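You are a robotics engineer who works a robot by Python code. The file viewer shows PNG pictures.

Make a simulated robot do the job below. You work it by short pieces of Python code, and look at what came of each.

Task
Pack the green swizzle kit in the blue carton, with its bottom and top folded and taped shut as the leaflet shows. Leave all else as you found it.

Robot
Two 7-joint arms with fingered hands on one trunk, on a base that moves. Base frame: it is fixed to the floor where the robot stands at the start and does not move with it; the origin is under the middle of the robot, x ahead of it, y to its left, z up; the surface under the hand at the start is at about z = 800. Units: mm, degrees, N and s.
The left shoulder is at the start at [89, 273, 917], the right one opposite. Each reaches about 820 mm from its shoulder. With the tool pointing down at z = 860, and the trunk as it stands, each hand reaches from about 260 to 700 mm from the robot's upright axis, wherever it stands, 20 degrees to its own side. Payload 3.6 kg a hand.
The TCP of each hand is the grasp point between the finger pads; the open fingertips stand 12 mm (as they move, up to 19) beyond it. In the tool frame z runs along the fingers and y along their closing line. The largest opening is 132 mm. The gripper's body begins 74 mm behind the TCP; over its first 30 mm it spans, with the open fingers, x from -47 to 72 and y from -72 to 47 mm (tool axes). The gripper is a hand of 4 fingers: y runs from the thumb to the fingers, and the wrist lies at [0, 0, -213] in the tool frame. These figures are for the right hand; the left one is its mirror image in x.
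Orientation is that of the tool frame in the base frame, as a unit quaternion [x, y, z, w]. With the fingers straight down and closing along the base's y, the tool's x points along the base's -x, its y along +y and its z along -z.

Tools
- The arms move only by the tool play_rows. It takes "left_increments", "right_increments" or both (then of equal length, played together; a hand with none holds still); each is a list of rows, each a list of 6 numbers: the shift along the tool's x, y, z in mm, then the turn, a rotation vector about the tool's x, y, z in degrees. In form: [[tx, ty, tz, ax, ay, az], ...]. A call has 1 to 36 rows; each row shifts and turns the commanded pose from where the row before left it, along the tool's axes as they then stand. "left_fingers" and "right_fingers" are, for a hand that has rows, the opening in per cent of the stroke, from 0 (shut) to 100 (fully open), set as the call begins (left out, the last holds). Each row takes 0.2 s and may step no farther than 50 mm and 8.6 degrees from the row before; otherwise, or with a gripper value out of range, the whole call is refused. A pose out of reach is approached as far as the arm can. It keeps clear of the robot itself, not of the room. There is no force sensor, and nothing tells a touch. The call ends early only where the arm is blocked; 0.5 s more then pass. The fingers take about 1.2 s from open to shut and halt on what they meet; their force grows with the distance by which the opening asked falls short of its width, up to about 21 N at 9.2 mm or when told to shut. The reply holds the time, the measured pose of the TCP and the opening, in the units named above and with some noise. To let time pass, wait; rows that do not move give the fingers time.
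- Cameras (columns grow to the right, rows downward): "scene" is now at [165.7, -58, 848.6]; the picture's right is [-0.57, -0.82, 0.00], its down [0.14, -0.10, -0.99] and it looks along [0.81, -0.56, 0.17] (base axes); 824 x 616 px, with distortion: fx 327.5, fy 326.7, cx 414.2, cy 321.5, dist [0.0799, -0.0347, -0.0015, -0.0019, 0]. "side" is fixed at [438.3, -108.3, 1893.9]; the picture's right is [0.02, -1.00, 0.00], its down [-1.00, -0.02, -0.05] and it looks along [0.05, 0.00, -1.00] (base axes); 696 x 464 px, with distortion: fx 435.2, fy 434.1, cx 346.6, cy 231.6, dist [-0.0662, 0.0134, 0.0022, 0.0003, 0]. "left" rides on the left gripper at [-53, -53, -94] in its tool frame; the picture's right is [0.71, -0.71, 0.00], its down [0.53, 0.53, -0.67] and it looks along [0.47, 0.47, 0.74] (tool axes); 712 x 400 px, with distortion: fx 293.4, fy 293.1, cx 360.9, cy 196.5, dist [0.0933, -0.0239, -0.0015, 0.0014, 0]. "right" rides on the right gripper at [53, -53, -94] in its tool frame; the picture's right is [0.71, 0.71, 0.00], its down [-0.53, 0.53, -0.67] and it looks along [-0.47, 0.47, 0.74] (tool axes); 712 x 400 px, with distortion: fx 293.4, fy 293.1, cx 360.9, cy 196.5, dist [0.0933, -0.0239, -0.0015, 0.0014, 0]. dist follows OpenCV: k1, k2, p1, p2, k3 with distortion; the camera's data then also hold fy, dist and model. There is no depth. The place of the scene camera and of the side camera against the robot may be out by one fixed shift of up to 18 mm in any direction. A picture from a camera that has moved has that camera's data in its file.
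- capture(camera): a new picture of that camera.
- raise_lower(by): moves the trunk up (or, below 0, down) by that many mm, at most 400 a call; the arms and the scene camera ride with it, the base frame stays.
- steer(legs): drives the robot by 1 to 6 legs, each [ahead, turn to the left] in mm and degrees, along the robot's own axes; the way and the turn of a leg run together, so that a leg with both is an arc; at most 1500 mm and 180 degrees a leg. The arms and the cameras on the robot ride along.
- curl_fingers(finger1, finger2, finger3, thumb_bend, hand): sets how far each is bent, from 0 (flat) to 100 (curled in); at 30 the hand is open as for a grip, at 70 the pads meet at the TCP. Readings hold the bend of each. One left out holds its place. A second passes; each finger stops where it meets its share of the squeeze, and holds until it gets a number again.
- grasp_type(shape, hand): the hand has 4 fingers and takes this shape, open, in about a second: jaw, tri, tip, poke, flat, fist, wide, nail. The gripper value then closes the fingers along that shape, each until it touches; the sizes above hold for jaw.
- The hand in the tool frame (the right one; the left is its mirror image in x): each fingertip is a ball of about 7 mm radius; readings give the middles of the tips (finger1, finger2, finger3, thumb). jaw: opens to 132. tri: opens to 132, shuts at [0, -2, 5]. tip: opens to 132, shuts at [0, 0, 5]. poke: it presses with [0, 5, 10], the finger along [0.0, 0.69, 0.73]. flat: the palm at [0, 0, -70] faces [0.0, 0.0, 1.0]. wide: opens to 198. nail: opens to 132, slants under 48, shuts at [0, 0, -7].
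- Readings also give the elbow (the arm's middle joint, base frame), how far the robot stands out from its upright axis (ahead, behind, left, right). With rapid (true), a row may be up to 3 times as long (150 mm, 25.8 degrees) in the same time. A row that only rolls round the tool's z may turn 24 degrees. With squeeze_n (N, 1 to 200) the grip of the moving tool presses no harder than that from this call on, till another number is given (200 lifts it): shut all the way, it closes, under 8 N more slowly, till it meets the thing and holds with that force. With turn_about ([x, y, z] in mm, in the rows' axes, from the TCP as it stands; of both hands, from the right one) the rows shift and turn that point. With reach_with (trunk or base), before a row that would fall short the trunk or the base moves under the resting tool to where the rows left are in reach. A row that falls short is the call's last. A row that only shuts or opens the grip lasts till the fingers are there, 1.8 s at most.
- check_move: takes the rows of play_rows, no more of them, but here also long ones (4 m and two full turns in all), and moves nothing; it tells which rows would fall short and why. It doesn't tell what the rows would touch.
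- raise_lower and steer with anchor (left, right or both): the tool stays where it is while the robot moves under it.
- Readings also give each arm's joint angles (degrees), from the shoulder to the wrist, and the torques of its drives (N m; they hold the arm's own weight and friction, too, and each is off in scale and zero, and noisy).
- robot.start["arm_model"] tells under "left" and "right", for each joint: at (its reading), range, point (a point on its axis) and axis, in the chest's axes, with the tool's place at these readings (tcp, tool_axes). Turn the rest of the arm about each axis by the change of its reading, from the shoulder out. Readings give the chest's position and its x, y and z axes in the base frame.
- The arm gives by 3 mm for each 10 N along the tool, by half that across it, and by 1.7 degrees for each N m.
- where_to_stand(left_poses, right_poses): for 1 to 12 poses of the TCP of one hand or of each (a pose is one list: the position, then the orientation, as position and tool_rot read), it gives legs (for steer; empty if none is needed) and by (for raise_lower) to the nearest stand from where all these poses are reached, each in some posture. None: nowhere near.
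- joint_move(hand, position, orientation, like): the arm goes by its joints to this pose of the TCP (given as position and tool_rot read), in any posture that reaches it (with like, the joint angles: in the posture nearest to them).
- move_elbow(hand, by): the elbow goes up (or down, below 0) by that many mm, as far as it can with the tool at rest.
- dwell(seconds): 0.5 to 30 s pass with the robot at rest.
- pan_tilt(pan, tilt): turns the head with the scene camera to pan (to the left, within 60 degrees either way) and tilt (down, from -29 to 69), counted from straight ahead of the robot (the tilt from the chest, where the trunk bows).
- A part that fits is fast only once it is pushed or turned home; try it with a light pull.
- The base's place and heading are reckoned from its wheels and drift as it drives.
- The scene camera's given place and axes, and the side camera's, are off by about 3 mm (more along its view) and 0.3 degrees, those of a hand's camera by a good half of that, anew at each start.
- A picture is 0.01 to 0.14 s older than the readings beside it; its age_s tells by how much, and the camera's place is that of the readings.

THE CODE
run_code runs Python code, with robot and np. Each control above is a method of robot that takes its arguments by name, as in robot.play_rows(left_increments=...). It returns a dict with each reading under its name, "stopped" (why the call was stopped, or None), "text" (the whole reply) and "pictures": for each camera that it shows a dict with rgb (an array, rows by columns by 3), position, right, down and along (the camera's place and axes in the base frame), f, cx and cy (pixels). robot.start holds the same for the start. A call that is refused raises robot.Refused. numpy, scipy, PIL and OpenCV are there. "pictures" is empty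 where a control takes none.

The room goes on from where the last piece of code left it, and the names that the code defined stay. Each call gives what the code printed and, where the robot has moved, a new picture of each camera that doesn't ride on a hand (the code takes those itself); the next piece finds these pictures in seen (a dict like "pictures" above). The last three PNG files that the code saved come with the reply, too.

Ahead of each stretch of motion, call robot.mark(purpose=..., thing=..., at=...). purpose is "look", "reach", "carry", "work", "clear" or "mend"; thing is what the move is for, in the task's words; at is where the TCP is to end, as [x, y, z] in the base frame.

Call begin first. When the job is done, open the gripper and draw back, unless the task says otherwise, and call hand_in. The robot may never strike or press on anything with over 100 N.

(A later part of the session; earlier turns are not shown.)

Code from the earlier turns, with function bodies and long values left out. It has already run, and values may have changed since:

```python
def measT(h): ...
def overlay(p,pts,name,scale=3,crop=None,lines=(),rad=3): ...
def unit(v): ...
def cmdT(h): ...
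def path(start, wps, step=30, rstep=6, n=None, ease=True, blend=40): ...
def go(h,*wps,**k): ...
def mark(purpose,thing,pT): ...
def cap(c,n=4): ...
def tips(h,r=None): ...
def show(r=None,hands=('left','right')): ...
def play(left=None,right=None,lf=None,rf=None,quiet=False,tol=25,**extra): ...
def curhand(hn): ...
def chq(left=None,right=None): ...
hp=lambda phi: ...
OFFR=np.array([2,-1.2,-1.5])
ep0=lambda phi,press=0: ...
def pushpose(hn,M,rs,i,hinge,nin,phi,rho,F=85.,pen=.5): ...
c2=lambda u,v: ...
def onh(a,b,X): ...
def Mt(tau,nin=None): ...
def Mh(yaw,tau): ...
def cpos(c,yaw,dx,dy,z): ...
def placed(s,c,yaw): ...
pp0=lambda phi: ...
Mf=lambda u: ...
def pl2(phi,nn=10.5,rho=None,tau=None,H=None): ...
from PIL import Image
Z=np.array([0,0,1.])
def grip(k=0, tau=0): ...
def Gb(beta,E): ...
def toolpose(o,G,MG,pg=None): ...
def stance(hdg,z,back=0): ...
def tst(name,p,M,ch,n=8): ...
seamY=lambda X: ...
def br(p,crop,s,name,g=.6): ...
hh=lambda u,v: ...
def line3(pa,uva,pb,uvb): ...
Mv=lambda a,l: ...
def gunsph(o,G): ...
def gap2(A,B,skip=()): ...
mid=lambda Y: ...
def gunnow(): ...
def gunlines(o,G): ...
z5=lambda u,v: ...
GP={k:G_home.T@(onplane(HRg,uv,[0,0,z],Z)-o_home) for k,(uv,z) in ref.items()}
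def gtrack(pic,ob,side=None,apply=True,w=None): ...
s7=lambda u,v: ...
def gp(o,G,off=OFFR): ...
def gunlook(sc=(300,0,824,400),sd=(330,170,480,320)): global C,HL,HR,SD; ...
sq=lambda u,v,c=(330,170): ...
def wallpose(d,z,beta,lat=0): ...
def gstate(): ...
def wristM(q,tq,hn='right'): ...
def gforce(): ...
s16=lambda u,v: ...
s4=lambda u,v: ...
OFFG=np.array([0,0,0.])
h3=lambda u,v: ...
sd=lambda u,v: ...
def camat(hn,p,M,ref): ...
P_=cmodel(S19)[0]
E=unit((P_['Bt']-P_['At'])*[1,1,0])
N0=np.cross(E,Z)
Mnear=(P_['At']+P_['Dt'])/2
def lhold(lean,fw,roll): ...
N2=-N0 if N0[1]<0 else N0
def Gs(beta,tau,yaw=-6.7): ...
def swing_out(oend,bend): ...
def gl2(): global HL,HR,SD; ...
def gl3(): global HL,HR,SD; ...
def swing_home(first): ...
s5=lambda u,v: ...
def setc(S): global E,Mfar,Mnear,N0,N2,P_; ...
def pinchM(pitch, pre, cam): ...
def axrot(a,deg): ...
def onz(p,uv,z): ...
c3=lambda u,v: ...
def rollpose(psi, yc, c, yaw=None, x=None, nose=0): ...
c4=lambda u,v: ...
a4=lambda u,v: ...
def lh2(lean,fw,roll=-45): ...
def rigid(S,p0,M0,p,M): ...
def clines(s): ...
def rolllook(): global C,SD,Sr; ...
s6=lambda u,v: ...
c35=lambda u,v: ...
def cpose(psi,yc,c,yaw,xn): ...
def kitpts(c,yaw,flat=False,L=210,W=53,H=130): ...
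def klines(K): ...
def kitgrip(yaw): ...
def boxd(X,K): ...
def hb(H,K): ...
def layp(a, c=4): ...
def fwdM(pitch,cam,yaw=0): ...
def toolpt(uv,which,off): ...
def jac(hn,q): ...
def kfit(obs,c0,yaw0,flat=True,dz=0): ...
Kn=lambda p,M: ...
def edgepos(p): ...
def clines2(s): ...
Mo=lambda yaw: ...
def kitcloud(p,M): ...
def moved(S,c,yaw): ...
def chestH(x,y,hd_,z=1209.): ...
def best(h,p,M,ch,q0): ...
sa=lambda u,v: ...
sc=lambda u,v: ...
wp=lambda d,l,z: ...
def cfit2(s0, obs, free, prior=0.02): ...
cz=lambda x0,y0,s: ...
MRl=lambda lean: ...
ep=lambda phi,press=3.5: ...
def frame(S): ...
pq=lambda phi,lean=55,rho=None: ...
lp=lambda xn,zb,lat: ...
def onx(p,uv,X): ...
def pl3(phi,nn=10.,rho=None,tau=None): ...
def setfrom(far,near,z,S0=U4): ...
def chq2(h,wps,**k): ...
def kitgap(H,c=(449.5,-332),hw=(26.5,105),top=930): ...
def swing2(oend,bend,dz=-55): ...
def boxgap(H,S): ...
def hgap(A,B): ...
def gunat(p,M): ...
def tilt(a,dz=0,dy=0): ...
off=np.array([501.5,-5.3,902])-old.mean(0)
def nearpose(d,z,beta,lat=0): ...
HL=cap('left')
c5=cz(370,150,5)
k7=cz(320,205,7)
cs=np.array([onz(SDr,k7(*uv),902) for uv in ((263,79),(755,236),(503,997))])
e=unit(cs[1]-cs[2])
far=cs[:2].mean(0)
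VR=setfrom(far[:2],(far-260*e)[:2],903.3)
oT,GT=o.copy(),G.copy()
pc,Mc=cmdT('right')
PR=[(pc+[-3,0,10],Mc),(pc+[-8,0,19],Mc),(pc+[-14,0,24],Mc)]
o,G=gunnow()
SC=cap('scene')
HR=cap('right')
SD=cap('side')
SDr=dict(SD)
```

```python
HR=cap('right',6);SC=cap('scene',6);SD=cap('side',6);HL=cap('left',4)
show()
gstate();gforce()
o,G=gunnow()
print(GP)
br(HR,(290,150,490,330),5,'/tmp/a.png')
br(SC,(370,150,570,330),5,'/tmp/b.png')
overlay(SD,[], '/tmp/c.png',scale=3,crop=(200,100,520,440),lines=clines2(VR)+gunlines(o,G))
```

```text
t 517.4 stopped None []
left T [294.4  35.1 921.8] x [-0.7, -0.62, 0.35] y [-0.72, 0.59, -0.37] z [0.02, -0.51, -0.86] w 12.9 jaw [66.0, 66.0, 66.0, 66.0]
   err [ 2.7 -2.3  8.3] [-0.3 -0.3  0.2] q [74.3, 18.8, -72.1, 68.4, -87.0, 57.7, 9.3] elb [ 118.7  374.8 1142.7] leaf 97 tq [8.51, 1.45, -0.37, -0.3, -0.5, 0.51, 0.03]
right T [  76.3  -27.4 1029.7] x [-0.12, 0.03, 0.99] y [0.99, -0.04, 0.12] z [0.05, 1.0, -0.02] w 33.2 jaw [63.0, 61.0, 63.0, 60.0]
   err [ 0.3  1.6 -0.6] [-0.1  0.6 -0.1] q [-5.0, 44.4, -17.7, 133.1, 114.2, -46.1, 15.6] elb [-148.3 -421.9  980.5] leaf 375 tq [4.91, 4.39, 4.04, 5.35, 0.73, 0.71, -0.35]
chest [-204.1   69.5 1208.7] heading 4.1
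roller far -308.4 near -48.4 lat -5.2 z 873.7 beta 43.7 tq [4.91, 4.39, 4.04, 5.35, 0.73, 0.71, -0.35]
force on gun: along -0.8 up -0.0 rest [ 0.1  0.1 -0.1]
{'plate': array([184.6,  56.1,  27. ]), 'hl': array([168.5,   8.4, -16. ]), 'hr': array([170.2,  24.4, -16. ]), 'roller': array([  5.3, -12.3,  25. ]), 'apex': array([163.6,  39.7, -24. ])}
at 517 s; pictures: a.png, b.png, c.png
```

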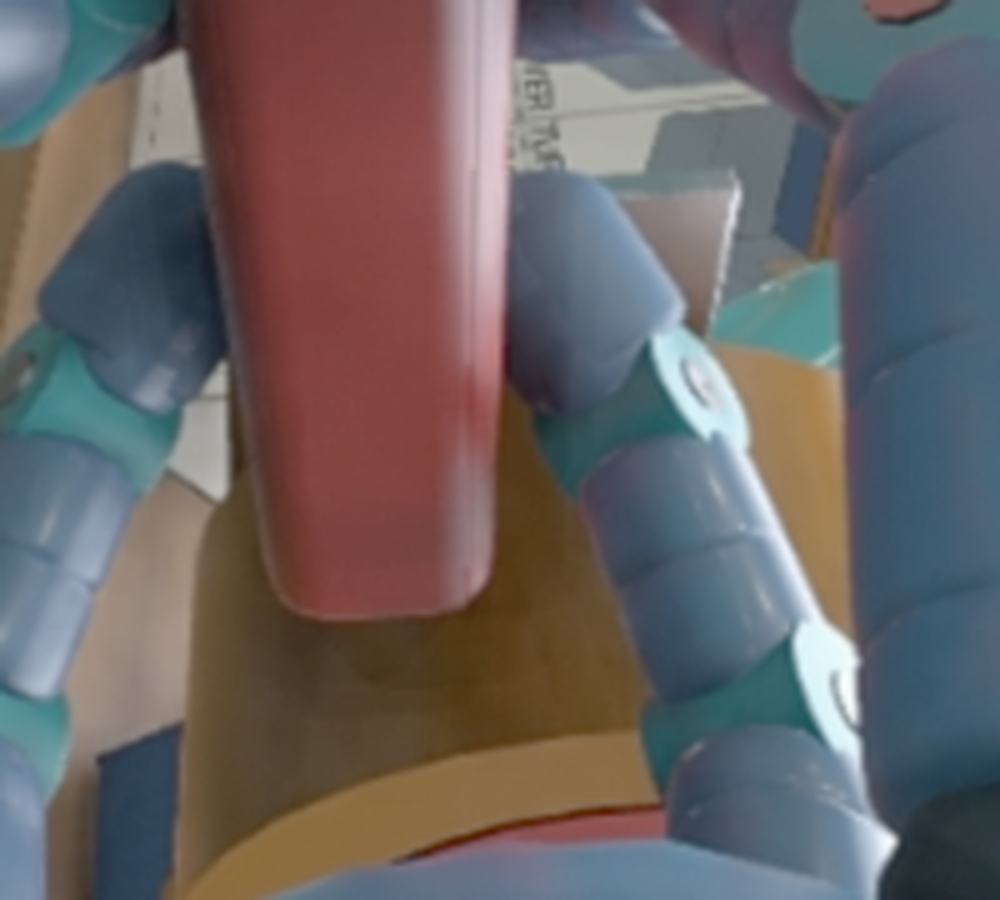

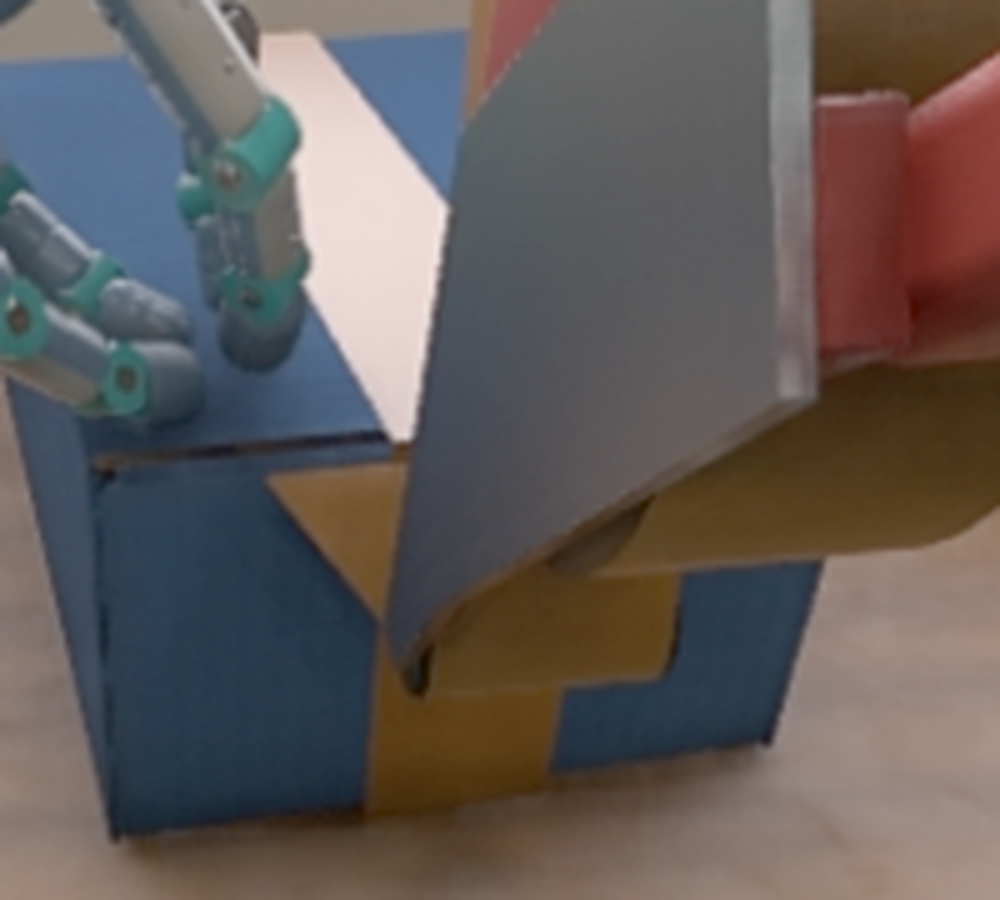

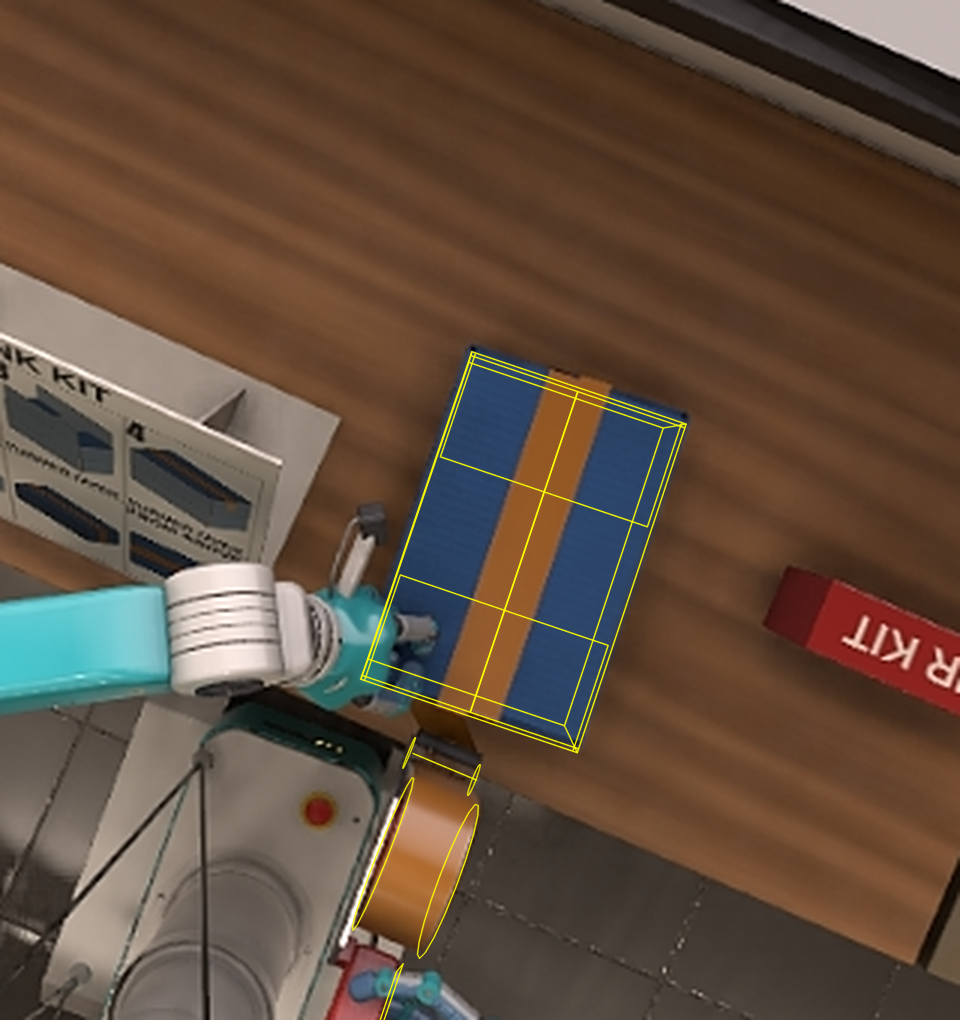

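```python
import os,glob
print(sorted([(os.path.basename(f)) for f in glob.glob('/tmp/*.png')+glob.glob('*.png')]))
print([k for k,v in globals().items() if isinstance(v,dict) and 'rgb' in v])
s5=cz(370,150,5)
o,G=gtrack(HR,dict(plate=z5(737,180),hl=z5(305,617),hr=z5(465,612),apex=z5(630,733)),side=[(SC,[0,0,27],s5(415,635)),(SC,[0,0,-27],s5(660,620))],apply=False)
print(((o-Mnear)@E).round(1),((o-Mnear)@N0).round(1),o[2].round(1),G.round(3), np.degrees(np.arctan2(G[2,0],-G[:,0]@E)))
overlay(SC,[], '/tmp/b.png',scale=4,crop=(340,100,620,350),lines=clines2(VR)+gunlines(o,G))
Image.fromarray(SC['rgb']).save('/tmp/a.png')
Image.fromarray(HL['rgb']).resize((1424,800),Image.LANCZOS).save('/tmp/c.png')
```

```text
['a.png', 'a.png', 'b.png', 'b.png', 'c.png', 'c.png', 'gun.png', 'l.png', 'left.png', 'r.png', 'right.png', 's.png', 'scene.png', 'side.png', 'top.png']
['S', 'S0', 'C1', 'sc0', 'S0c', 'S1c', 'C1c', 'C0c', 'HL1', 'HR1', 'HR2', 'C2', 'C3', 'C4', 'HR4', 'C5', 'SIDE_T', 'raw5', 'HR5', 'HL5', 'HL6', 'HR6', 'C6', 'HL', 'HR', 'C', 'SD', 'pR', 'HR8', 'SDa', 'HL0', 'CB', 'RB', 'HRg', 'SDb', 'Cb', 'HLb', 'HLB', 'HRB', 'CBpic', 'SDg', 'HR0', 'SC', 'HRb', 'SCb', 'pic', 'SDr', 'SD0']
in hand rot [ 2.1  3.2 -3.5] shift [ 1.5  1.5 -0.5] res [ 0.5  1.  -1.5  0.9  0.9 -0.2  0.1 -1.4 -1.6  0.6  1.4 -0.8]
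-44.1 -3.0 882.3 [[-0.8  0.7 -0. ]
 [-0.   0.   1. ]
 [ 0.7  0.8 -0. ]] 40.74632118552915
at 517 s; pictures: b.png, a.png, c.png
```

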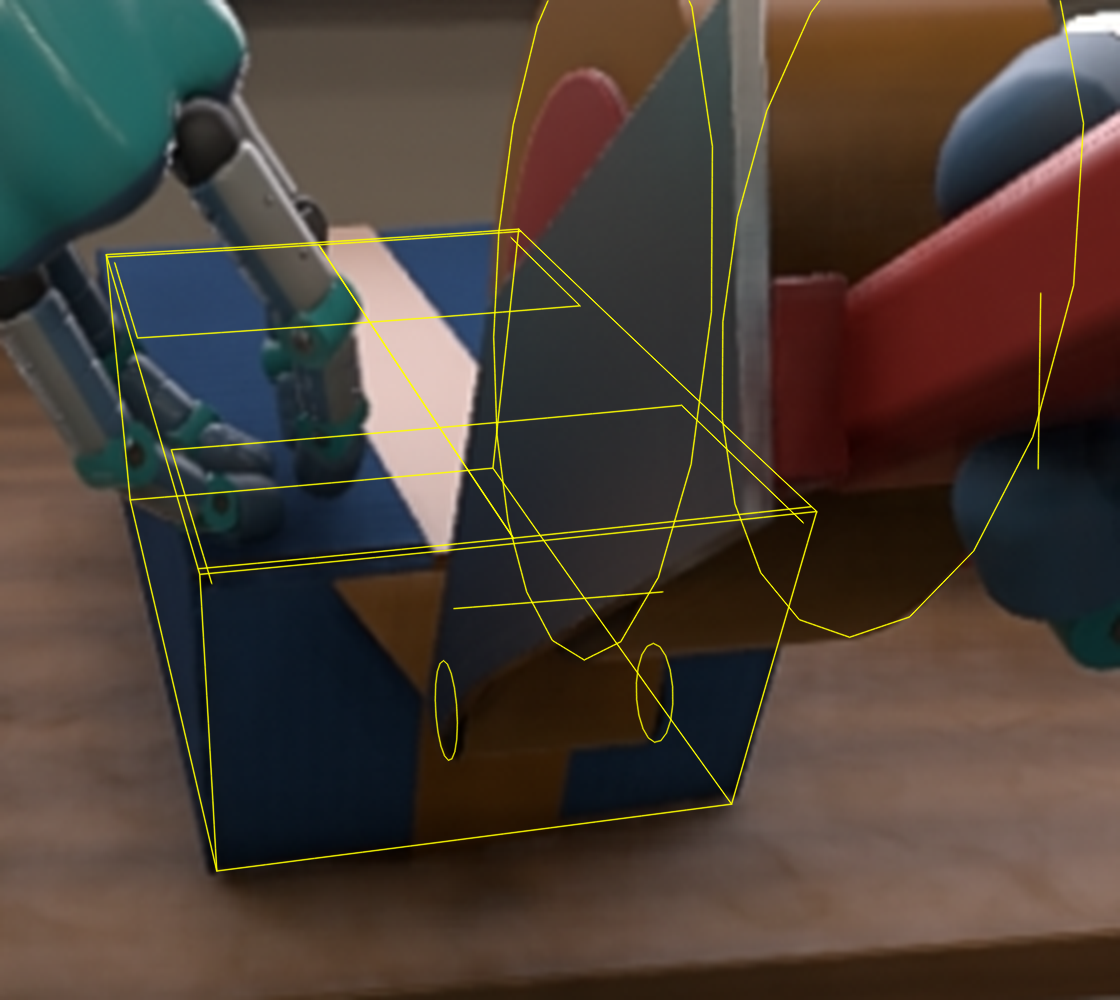

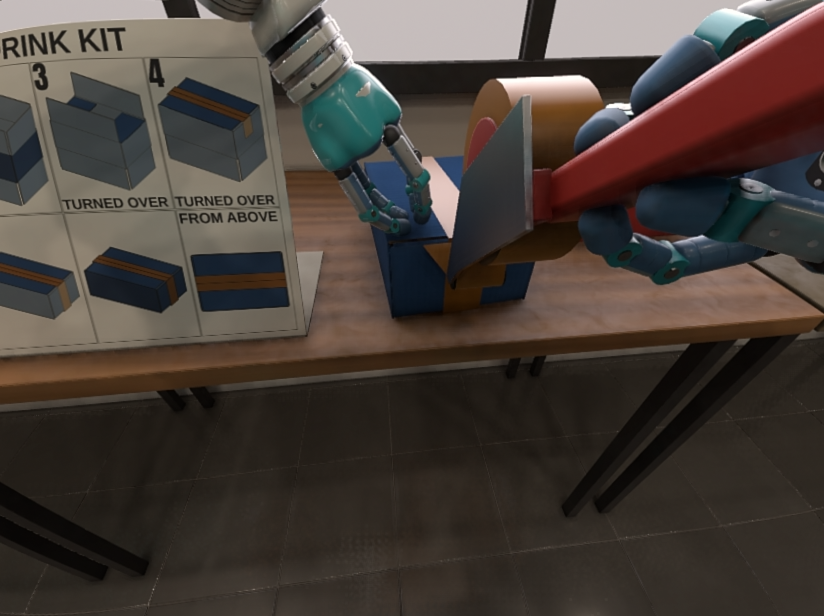

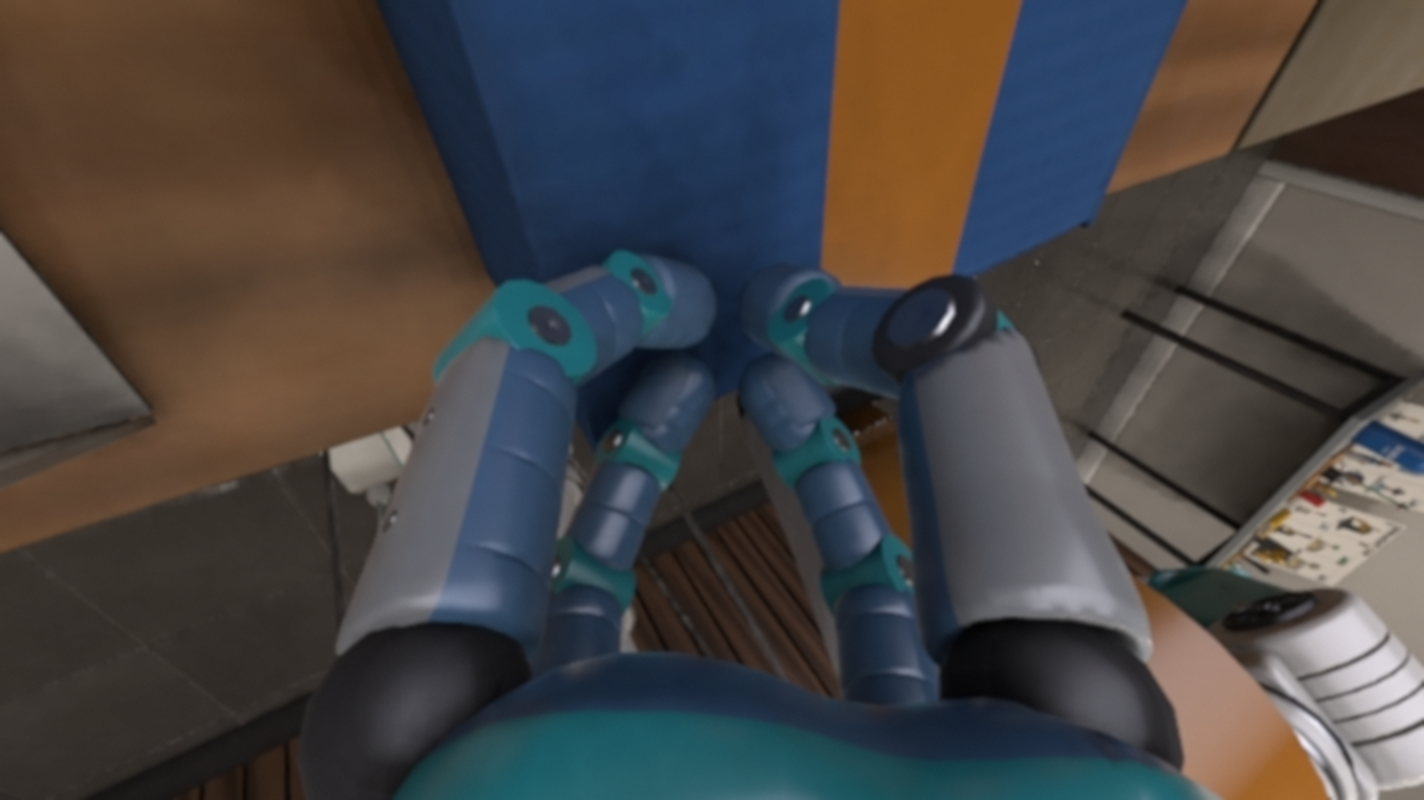

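View /tmp/gun.png

```text
The path /tmp/gun.png does not exist. Please provide a valid path.
```

```python
SC=cap('scene',12)
br(SC,(380,222,480,297),12,'/tmp/a.png',g=.5)
# heights on near wall plane
def onwall(p,uv):
    X0=onz(p,uv,900);c=np.array(p['position']);d=X0-c;t=((Mnear-c)@E)/(d@E);X=c+t*d;return round(float((X-Mnear)@N0),1),round(float(X[2]),1)
for nm,uv in dict(ribL=(270,478),gapLo=(270,455),gapHi=(270,445),stripL=(390,445),cornerT=(100,470),cornerB=(115,838),tabL=(366,815),tabR=(552,778),cornerBR=(770,742)).items(): print(nm,onwall(SC,s5(*uv)))
for k in ['HLB','HRB','HLb','HRb','SCb','CB','Cb','HRg','SDg']:
    v=globals()[k];print(k,v['rgb'].shape,np.round(v['position']))
print(OFFG,OFFR)
```

```text
ribL (-49.2, 897.1)
gapLo (-49.3, 902.4)
gapHi (-49.4, 904.7)
stripL (-23.2, 902.0)
cornerT (-85.4, 902.7)
cornerB (-86.8, 801.6)
tabL (-22.1, 798.5)
tabR (27.2, 802.8)
cornerBR (86.2, 805.4)
HLB (400, 712, 3) [ 296.  -42. 1133.]
HRB (400, 712, 3) [ 104. -354. 1103.]
HLb (400, 712, 3) [ 370. -109. 1187.]
HRb (400, 712, 3) [ 373. -286. 1144.]
SCb (616, 824, 3) [ 209.   -1. 1071.]
CB (616, 824, 3) [  -6.  185. 1069.]
Cb (616, 824, 3) [ 203.  186. 1065.]
HRg (400, 712, 3) [ 647. -303.  922.]
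SDg (464, 696, 3) [ 436.   69. 1888.]
[0. 0. 0.] [ 2.  -1.2 -1.5]
at 517 s; pictures: a.png
```

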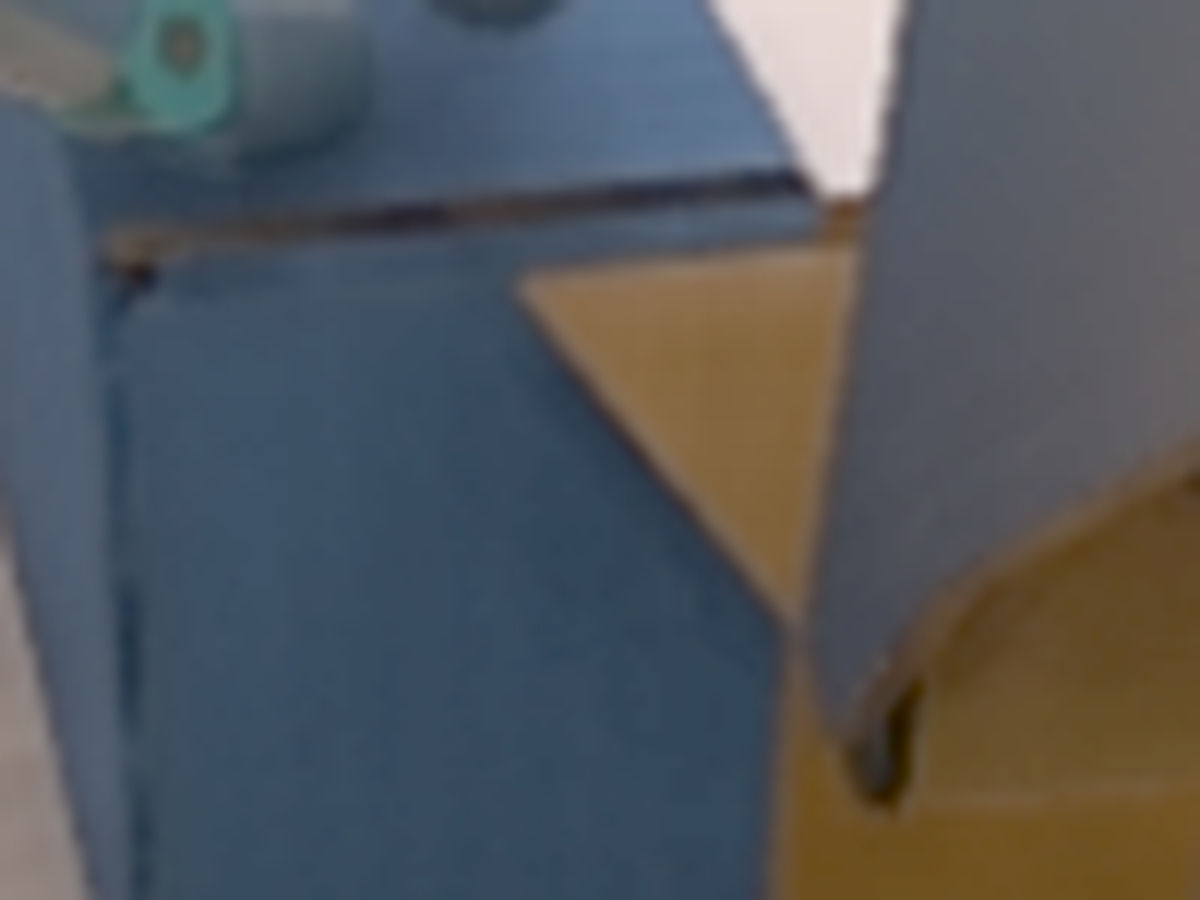

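```python
np.set_printoptions(precision=2,suppress=True)
o,G=gtrack(HR,dict(plate=z5(737,180),hl=z5(305,617),hr=z5(465,612),apex=z5(630,733)),side=[(SC,[0,0,27],s5(415,635)),(SC,[0,0,-27],s5(660,620))],apply=True)
print('axis vs wall',np.degrees(np.arcsin(G[:,2]@E)),np.degrees(np.arcsin(G[2,2])))
gstate()
ps=go('right',nearpose(-24,891,40),nearpose(-11,892,40),step=7,rstep=2,blend=6)
print(len(ps),chq(right=ps),ps[-1][0])
assert chq(right=ps).startswith('every')
mark('mend','tape gun on the carton\'s near wall',ps[-1][0])
play(right=ps);gstate();gforce()
HR=cap('right',6);SC=cap('scene',8)
o,G=gunnow()
br(HR,(290,150,490,330),5,'/tmp/a.png')
br(SC,(370,150,570,330),5,'/tmp/b.png')
overlay(SC,[], '/tmp/c.png',scale=5,crop=(370,150,570,330),lines=gunlines(o,G))
```

```text
in hand rot [ 2.1  3.2 -3.5] shift [ 1.5  1.5 -0.5] res [ 0.5  1.  -1.5  0.9  0.9 -0.2  0.1 -1.4 -1.6  0.6  1.4 -0.8]
axis vs wall 3.73613285066557 -0.3908449830706217
roller far -304.1 near -44.1 lat -3.0 z 882.3 beta 40.7 tq [4.91, 4.39, 4.04, 5.35, 0.73, 0.71, -0.35]
7 every row is in reach [ 108.27  -38.56 1037.65]
t 519.3 stopped None []
right T [ 106.96  -37.49 1038.5 ] x [-0.12, 0.01, 0.99] y [0.99, 0.02, 0.12] z [-0.02, 1.0, -0.02] w 31.9 jaw [62.0, 61.0, 63.0, 60.0]
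   err [-1.31  1.07  0.85] [-0.23  0.77  0.01] q [1.7, 44.0, -15.9, 126.0, 120.4, -52.7, 14.5] elb [-117.2  -421.14  980.2 ] leaf 364 tq [7.0, 5.62, 5.74, 3.93, 0.33, 1.28, -0.67]
chest [-204.62   69.4  1208.8 ] heading 4.1
roller far -274.2 near -14.2 lat -0.8 z 890.8 beta 40.8 tq [7.0, 5.62, 5.74, 3.93, 0.33, 1.28, -0.67]
force on gun: along -3.9 up 1.2 rest [ 0.02  0.03 -0.02]
at 519 s; pictures: scene, side, a.png, b.png, c.png
```

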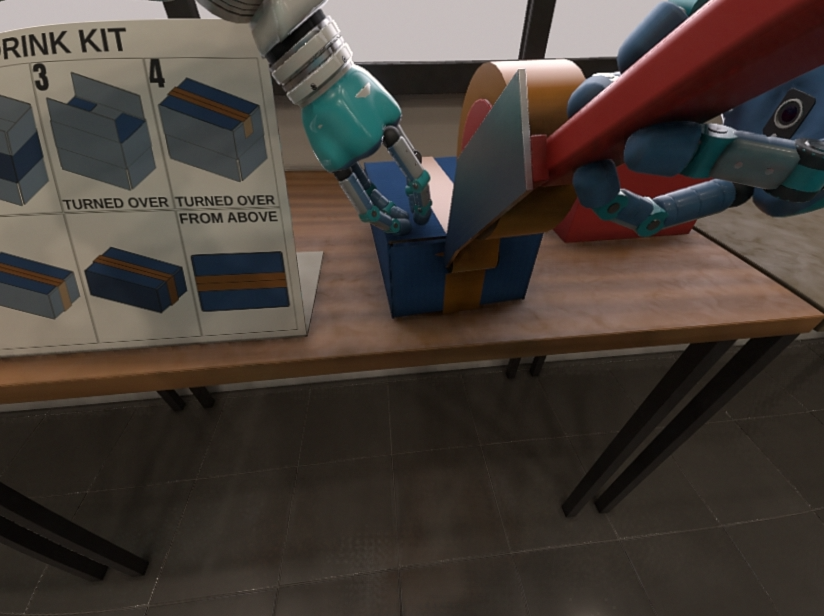

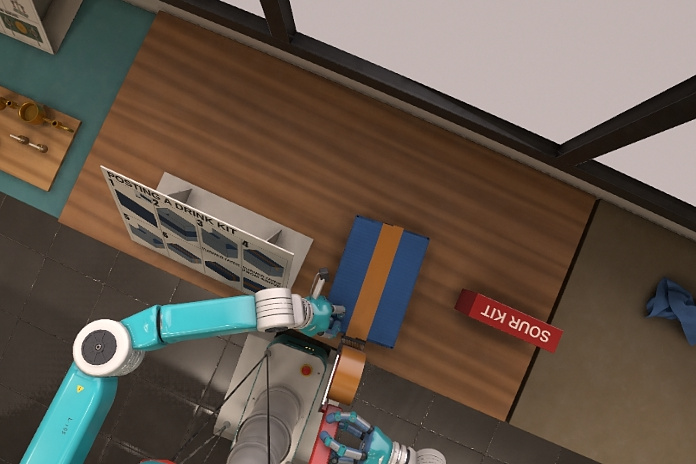

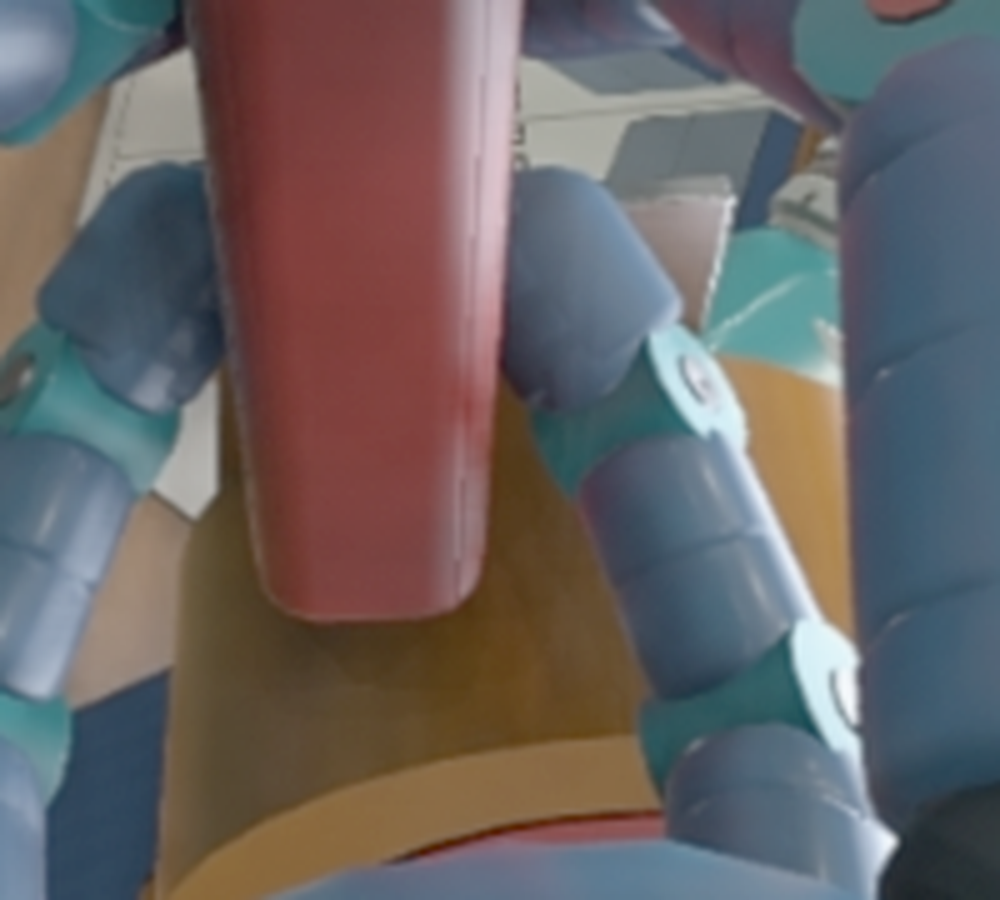

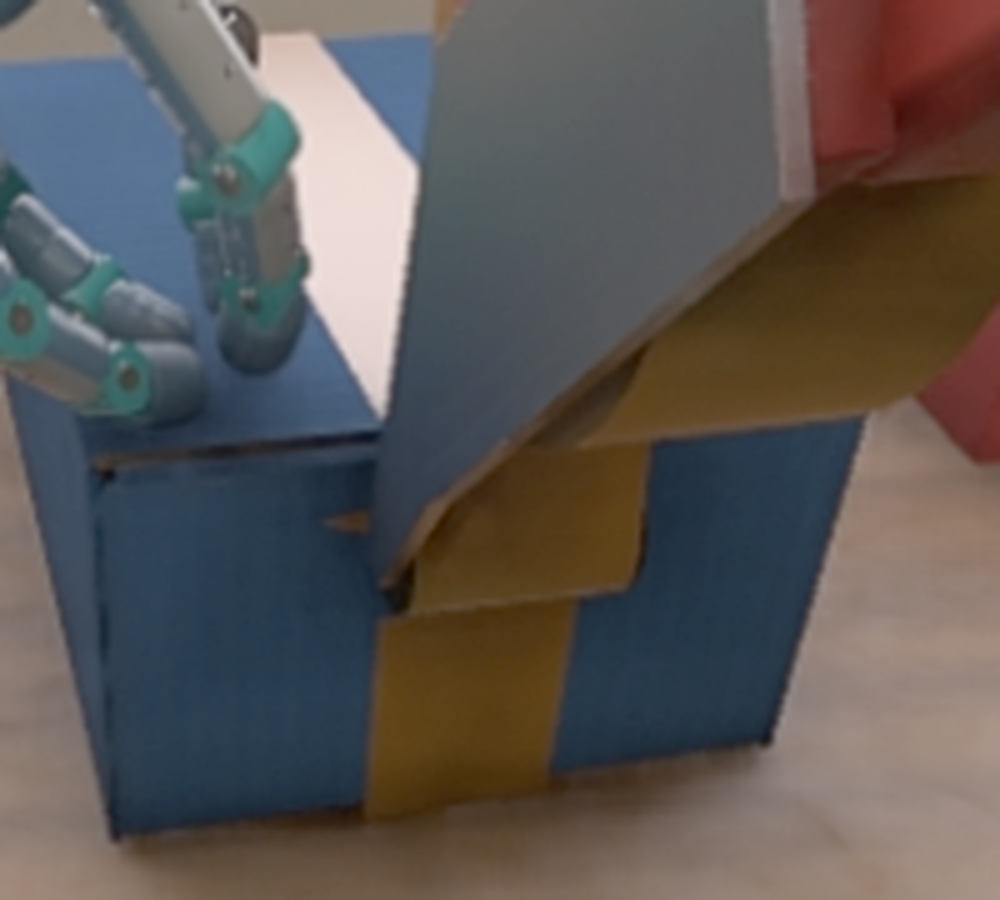

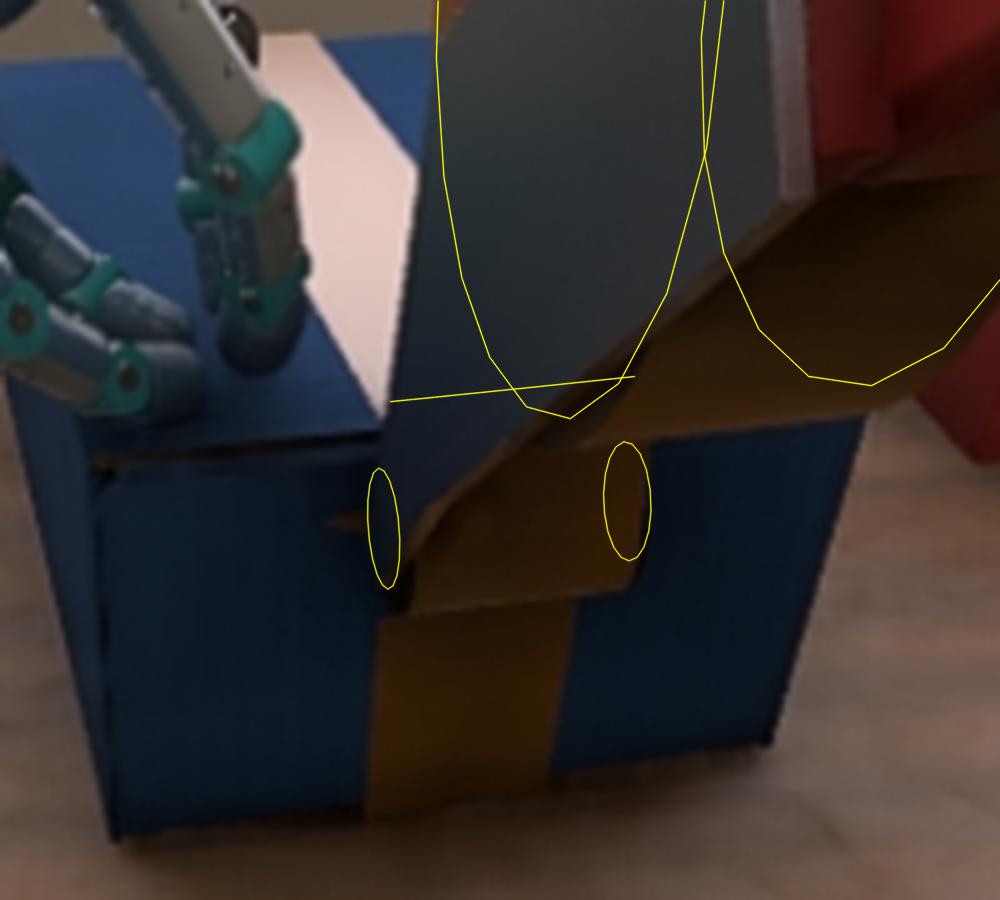

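```python
ps=go('right',nearpose(-6,903,40),n=4)
assert chq(right=ps).startswith('every')
mark('work','tape down the carton\'s near wall',ps[-1][0])
play(right=ps);gstate();gforce()
HR=cap('right',6);SC=cap('scene',8)
o,G=gunnow()
br(SC,(370,150,570,330),5,'/tmp/b.png')
```

```text
t 520.6 stopped None []
right T [ 112.08  -37.98 1046.2 ] x [-0.11, 0.02, 0.99] y [0.99, 0.02, 0.11] z [-0.02, 1.0, -0.02] w 31.9 jaw [62.0, 62.0, 63.0, 61.0]
   err [-1.16  0.12 -2.45] [-0.45  1.49  0.08] q [3.4, 44.8, -15.6, 126.2, 120.7, -52.2, 17.2] elb [-107.03 -418.45  983.2 ] leaf 364 tq [8.16, 5.56, 6.59, 5.05, 0.48, 1.53, -1.08]
chest [-204.3    69.43 1208.8 ] heading 4.1
roller far -271.1 near -11.1 lat 0.4 z 896.5 beta 41.5 tq [8.16, 5.56, 6.59, 5.05, 0.48, 1.53, -1.08]
force on gun: along -3.8 up -1.6 rest [ 0.03  0.04 -0.03]
at 521 s; pictures: scene, side, b.png
```

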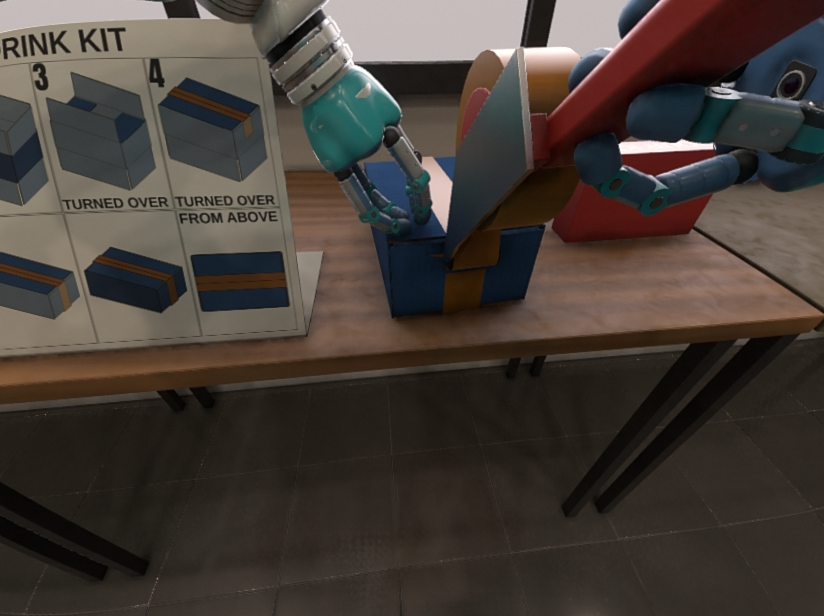

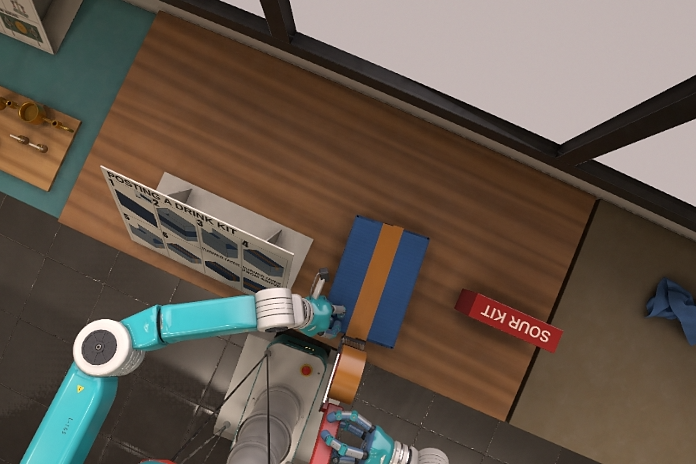

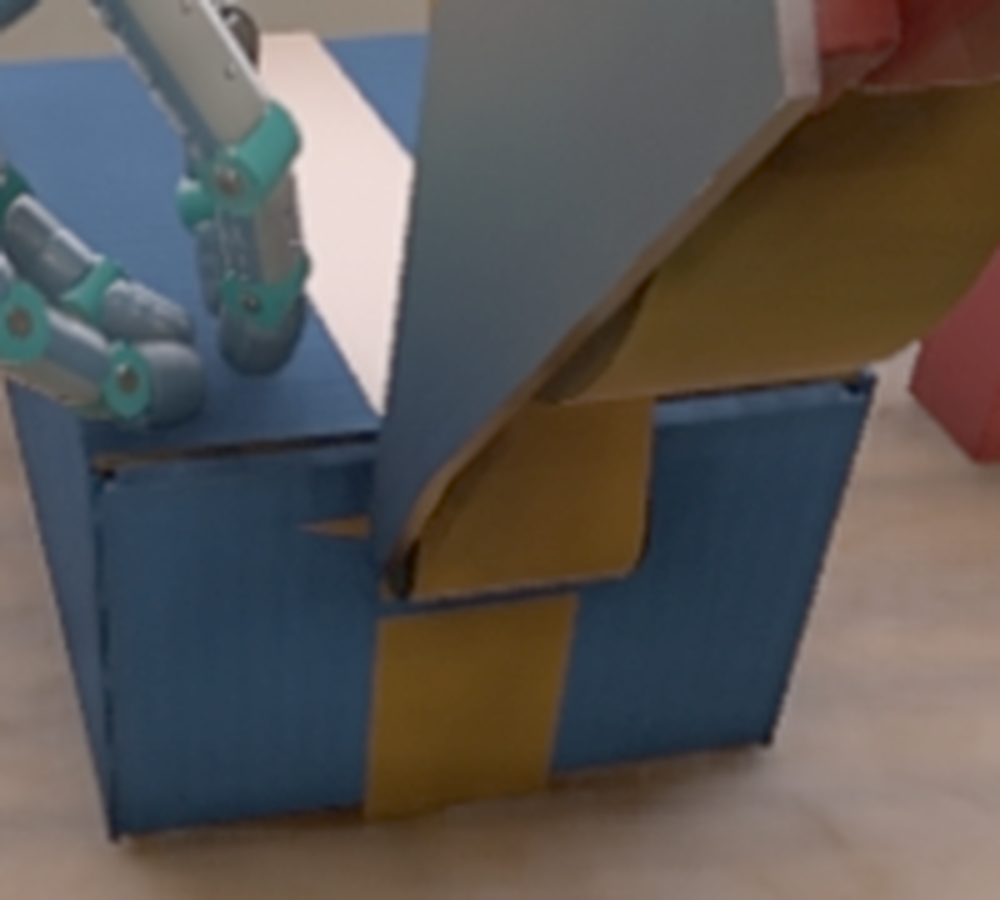

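```python
ps=go('right',nearpose(-6,907,40),n=2)
ps+=path(ps[-1],[nearpose(-6,888,40)],n=6)
assert chq(right=ps).startswith('every')
mark('work','tape down the carton\'s near wall',ps[-1][0])
play(right=ps);gstate();gforce()
HR=cap('right',6);SC=cap('scene',8)
br(SC,(370,150,570,330),5,'/tmp/b.png')
```

```text
t 522.5 stopped None []
right T [ 111.39  -36.65 1033.9 ] x [-0.11, 0.01, 0.99] y [0.99, 0.02, 0.11] z [-0.02, 1.0, -0.02] w 31.3 jaw [62.0, 62.0, 63.0, 61.0]
   err [-1.85  1.46  0.25] [-0.27  1.47  0.03] q [2.4, 43.5, -16.2, 124.5, 120.7, -53.4, 14.5] elb [-114.31 -418.25  980.2 ] leaf 359 tq [6.96, 5.03, 6.07, 3.39, -0.01, 1.67, -1.03]
chest [-204.67   70.03 1209.4 ] heading 4.1
roller far -271.5 near -11.5 lat -1.4 z 884.3 beta 41.5 tq [6.96, 5.03, 6.07, 3.39, -0.01, 1.67, -1.03]
force on gun: along -6.1 up 1.3 rest [ 0.05  0.07 -0.05]
at 522 s; pictures: scene, side, b.png
```

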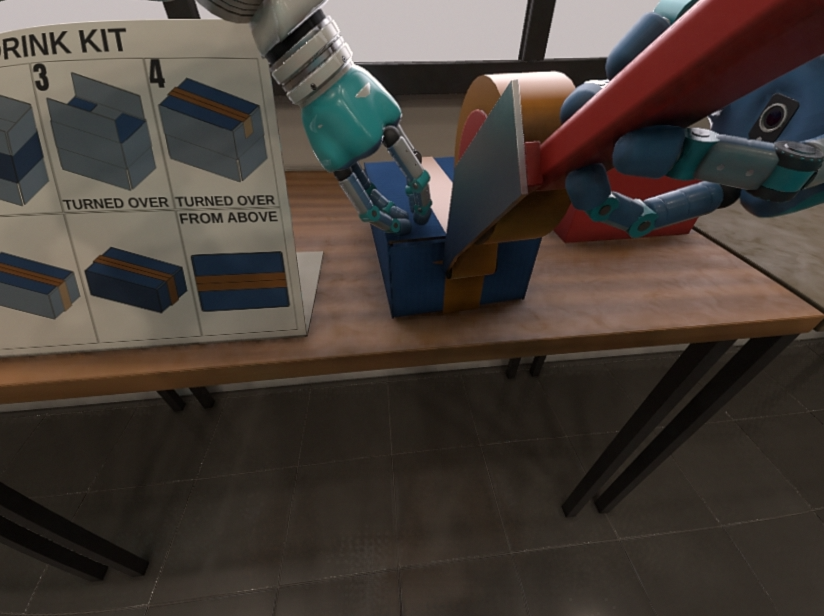

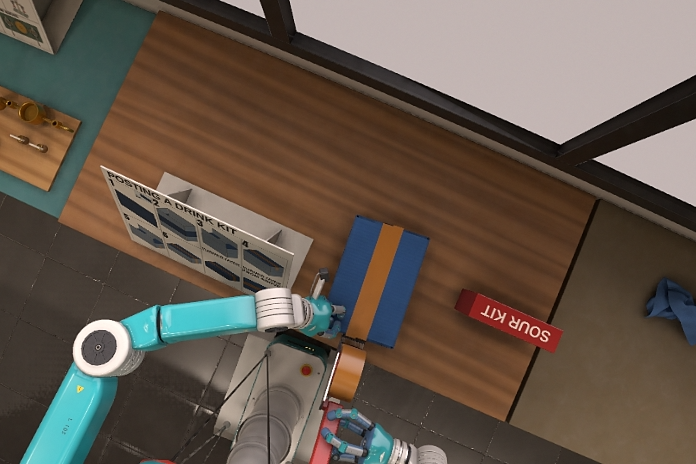

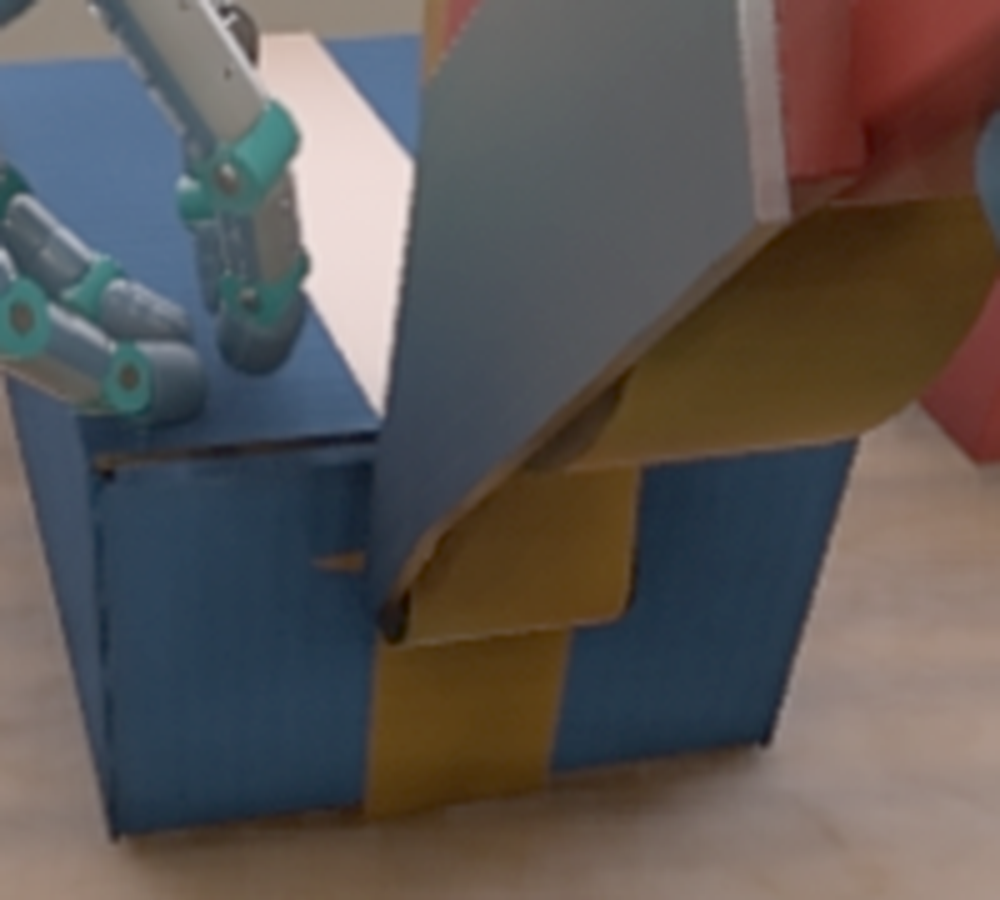

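```python
H=curhand('left')
for z,b in ((845,44),(845,55),(845,63),(845,67),(842,67)):
    o=Mnear-16*E+(z-Mnear[2])*Z;G=Gb(b,E);S=gunsph(o,G)
    D=np.linalg.norm(S[0][:,None]-H[0][None],axis=2)-S[1][:,None]-H[1][None];i,j=np.unravel_index(D.argmin(),D.shape)
    over=[(S[0][k][2]-S[1][k]-904.8) for k in range(len(S[1])) if S[2][k]=='roll' and (S[0][k]-Mnear)@E>-6]
    print(z,b,D.min().round(1),S[2][i],H[2][j],'roll over top',np.round(min(over),1) if over else None,nearpose(-10,z+8,b)[0])
```

```text
845 44 20.7 plate f3.2 roll over top None [ 119.76  -37.52 1009.08]
845 55 13.1 plate f3.1 roll over top 21.2 [ 152.06  -34.59 1033.71]
845 63 7.5 hub f3.4 roll over top 12.8 [ 178.19  -32.22 1047.5 ]
845 67 3.4 hub f3.4 roll over top 8.3 [ 191.9   -30.97 1052.98]
842 67 3.3 hub f3.4 roll over top 5.3 [ 191.9   -30.97 1049.98]
at 522 s; pictures: none, as the robot has not moved
```

```python
ps=go('right',nearpose(-5.5,853,40),step=5)
assert chq(right=ps).startswith('every')
mark('work','tape down the carton\'s near wall',ps[-1][0])
play(right=ps);gstate();F=gforce()
SCa=cap('scene',6);br(SCa,(370,150,570,330),5,'/tmp/a.png')
if abs(F[0])<12 and F[1]<7:
    ps=[nearpose(-5.5,z,b) for z,b in zip(np.linspace(853,849,9)[1:],40+23*np.array([.06,.18,.33,.5,.67,.82,.94,1]))]
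    assert chq(right=ps).startswith('every')
    mark('work','cut the tape with the gun\'s blade',ps[-1][0])
    play(right=ps);gstate();gforce()
    SC=cap('scene',6);br(SC,(370,150,570,330),5,'/tmp/b.png')
```

```text
t 524.8 stopped None []
right T [110.77 -35.72 998.3 ] x [-0.11, 0.01, 0.99] y [0.99, 0.03, 0.11] z [-0.02, 1.0, -0.02] w 31.8 jaw [62.0, 62.0, 63.0, 61.0]
   err [-2.98  2.34 -0.35] [-0.26  1.36  0.28] q [0.4, 40.8, -18.0, 119.9, 120.1, -55.7, 8.2] elb [-122.99 -403.59  969.4 ] leaf 348 tq [6.55, 4.45, 5.71, 4.71, 0.14, 1.62, -0.92]
chest [-204.54   69.98 1209.4 ] heading 4.1
roller far -271.8 near -11.8 lat -3.0 z 849.0 beta 41.4 tq [6.55, 4.45, 5.71, 4.71, 0.14, 1.62, -0.92]
force on gun: along -6.3 up 1.9 rest [ 0.02  0.03 -0.02]
t 526.8 stopped None []
right T [ 175.08  -30.59 1046.3 ] x [0.29, 0.05, 0.96] y [0.96, 0.03, -0.29] z [-0.04, 1.0, -0.04] w 31.8 jaw [62.0, 62.0, 63.0, 61.0]
   err [-7.59  1.22  2.8 ] [-0.02  1.51  0.8 ] q [16.4, 45.2, -21.1, 113.0, 125.9, -53.9, 37.1] elb [ -43.26 -407.56 1000.3 ] leaf 324 tq [7.81, 7.33, 5.76, -1.29, -2.11, 2.56, -1.21]
chest [-205.81   68.88 1209.3 ] heading 4.1
roller far -278.1 near -18.1 lat -3.5 z 849.6 beta 64.5 tq [7.81, 7.33, 5.76, -1.29, -2.11, 2.56, -1.21]
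force on gun: along -12.0 up 11.8 rest [-0.12 -0.39  0.36]
at 527 s; pictures: scene, side, a.png, b.png
```

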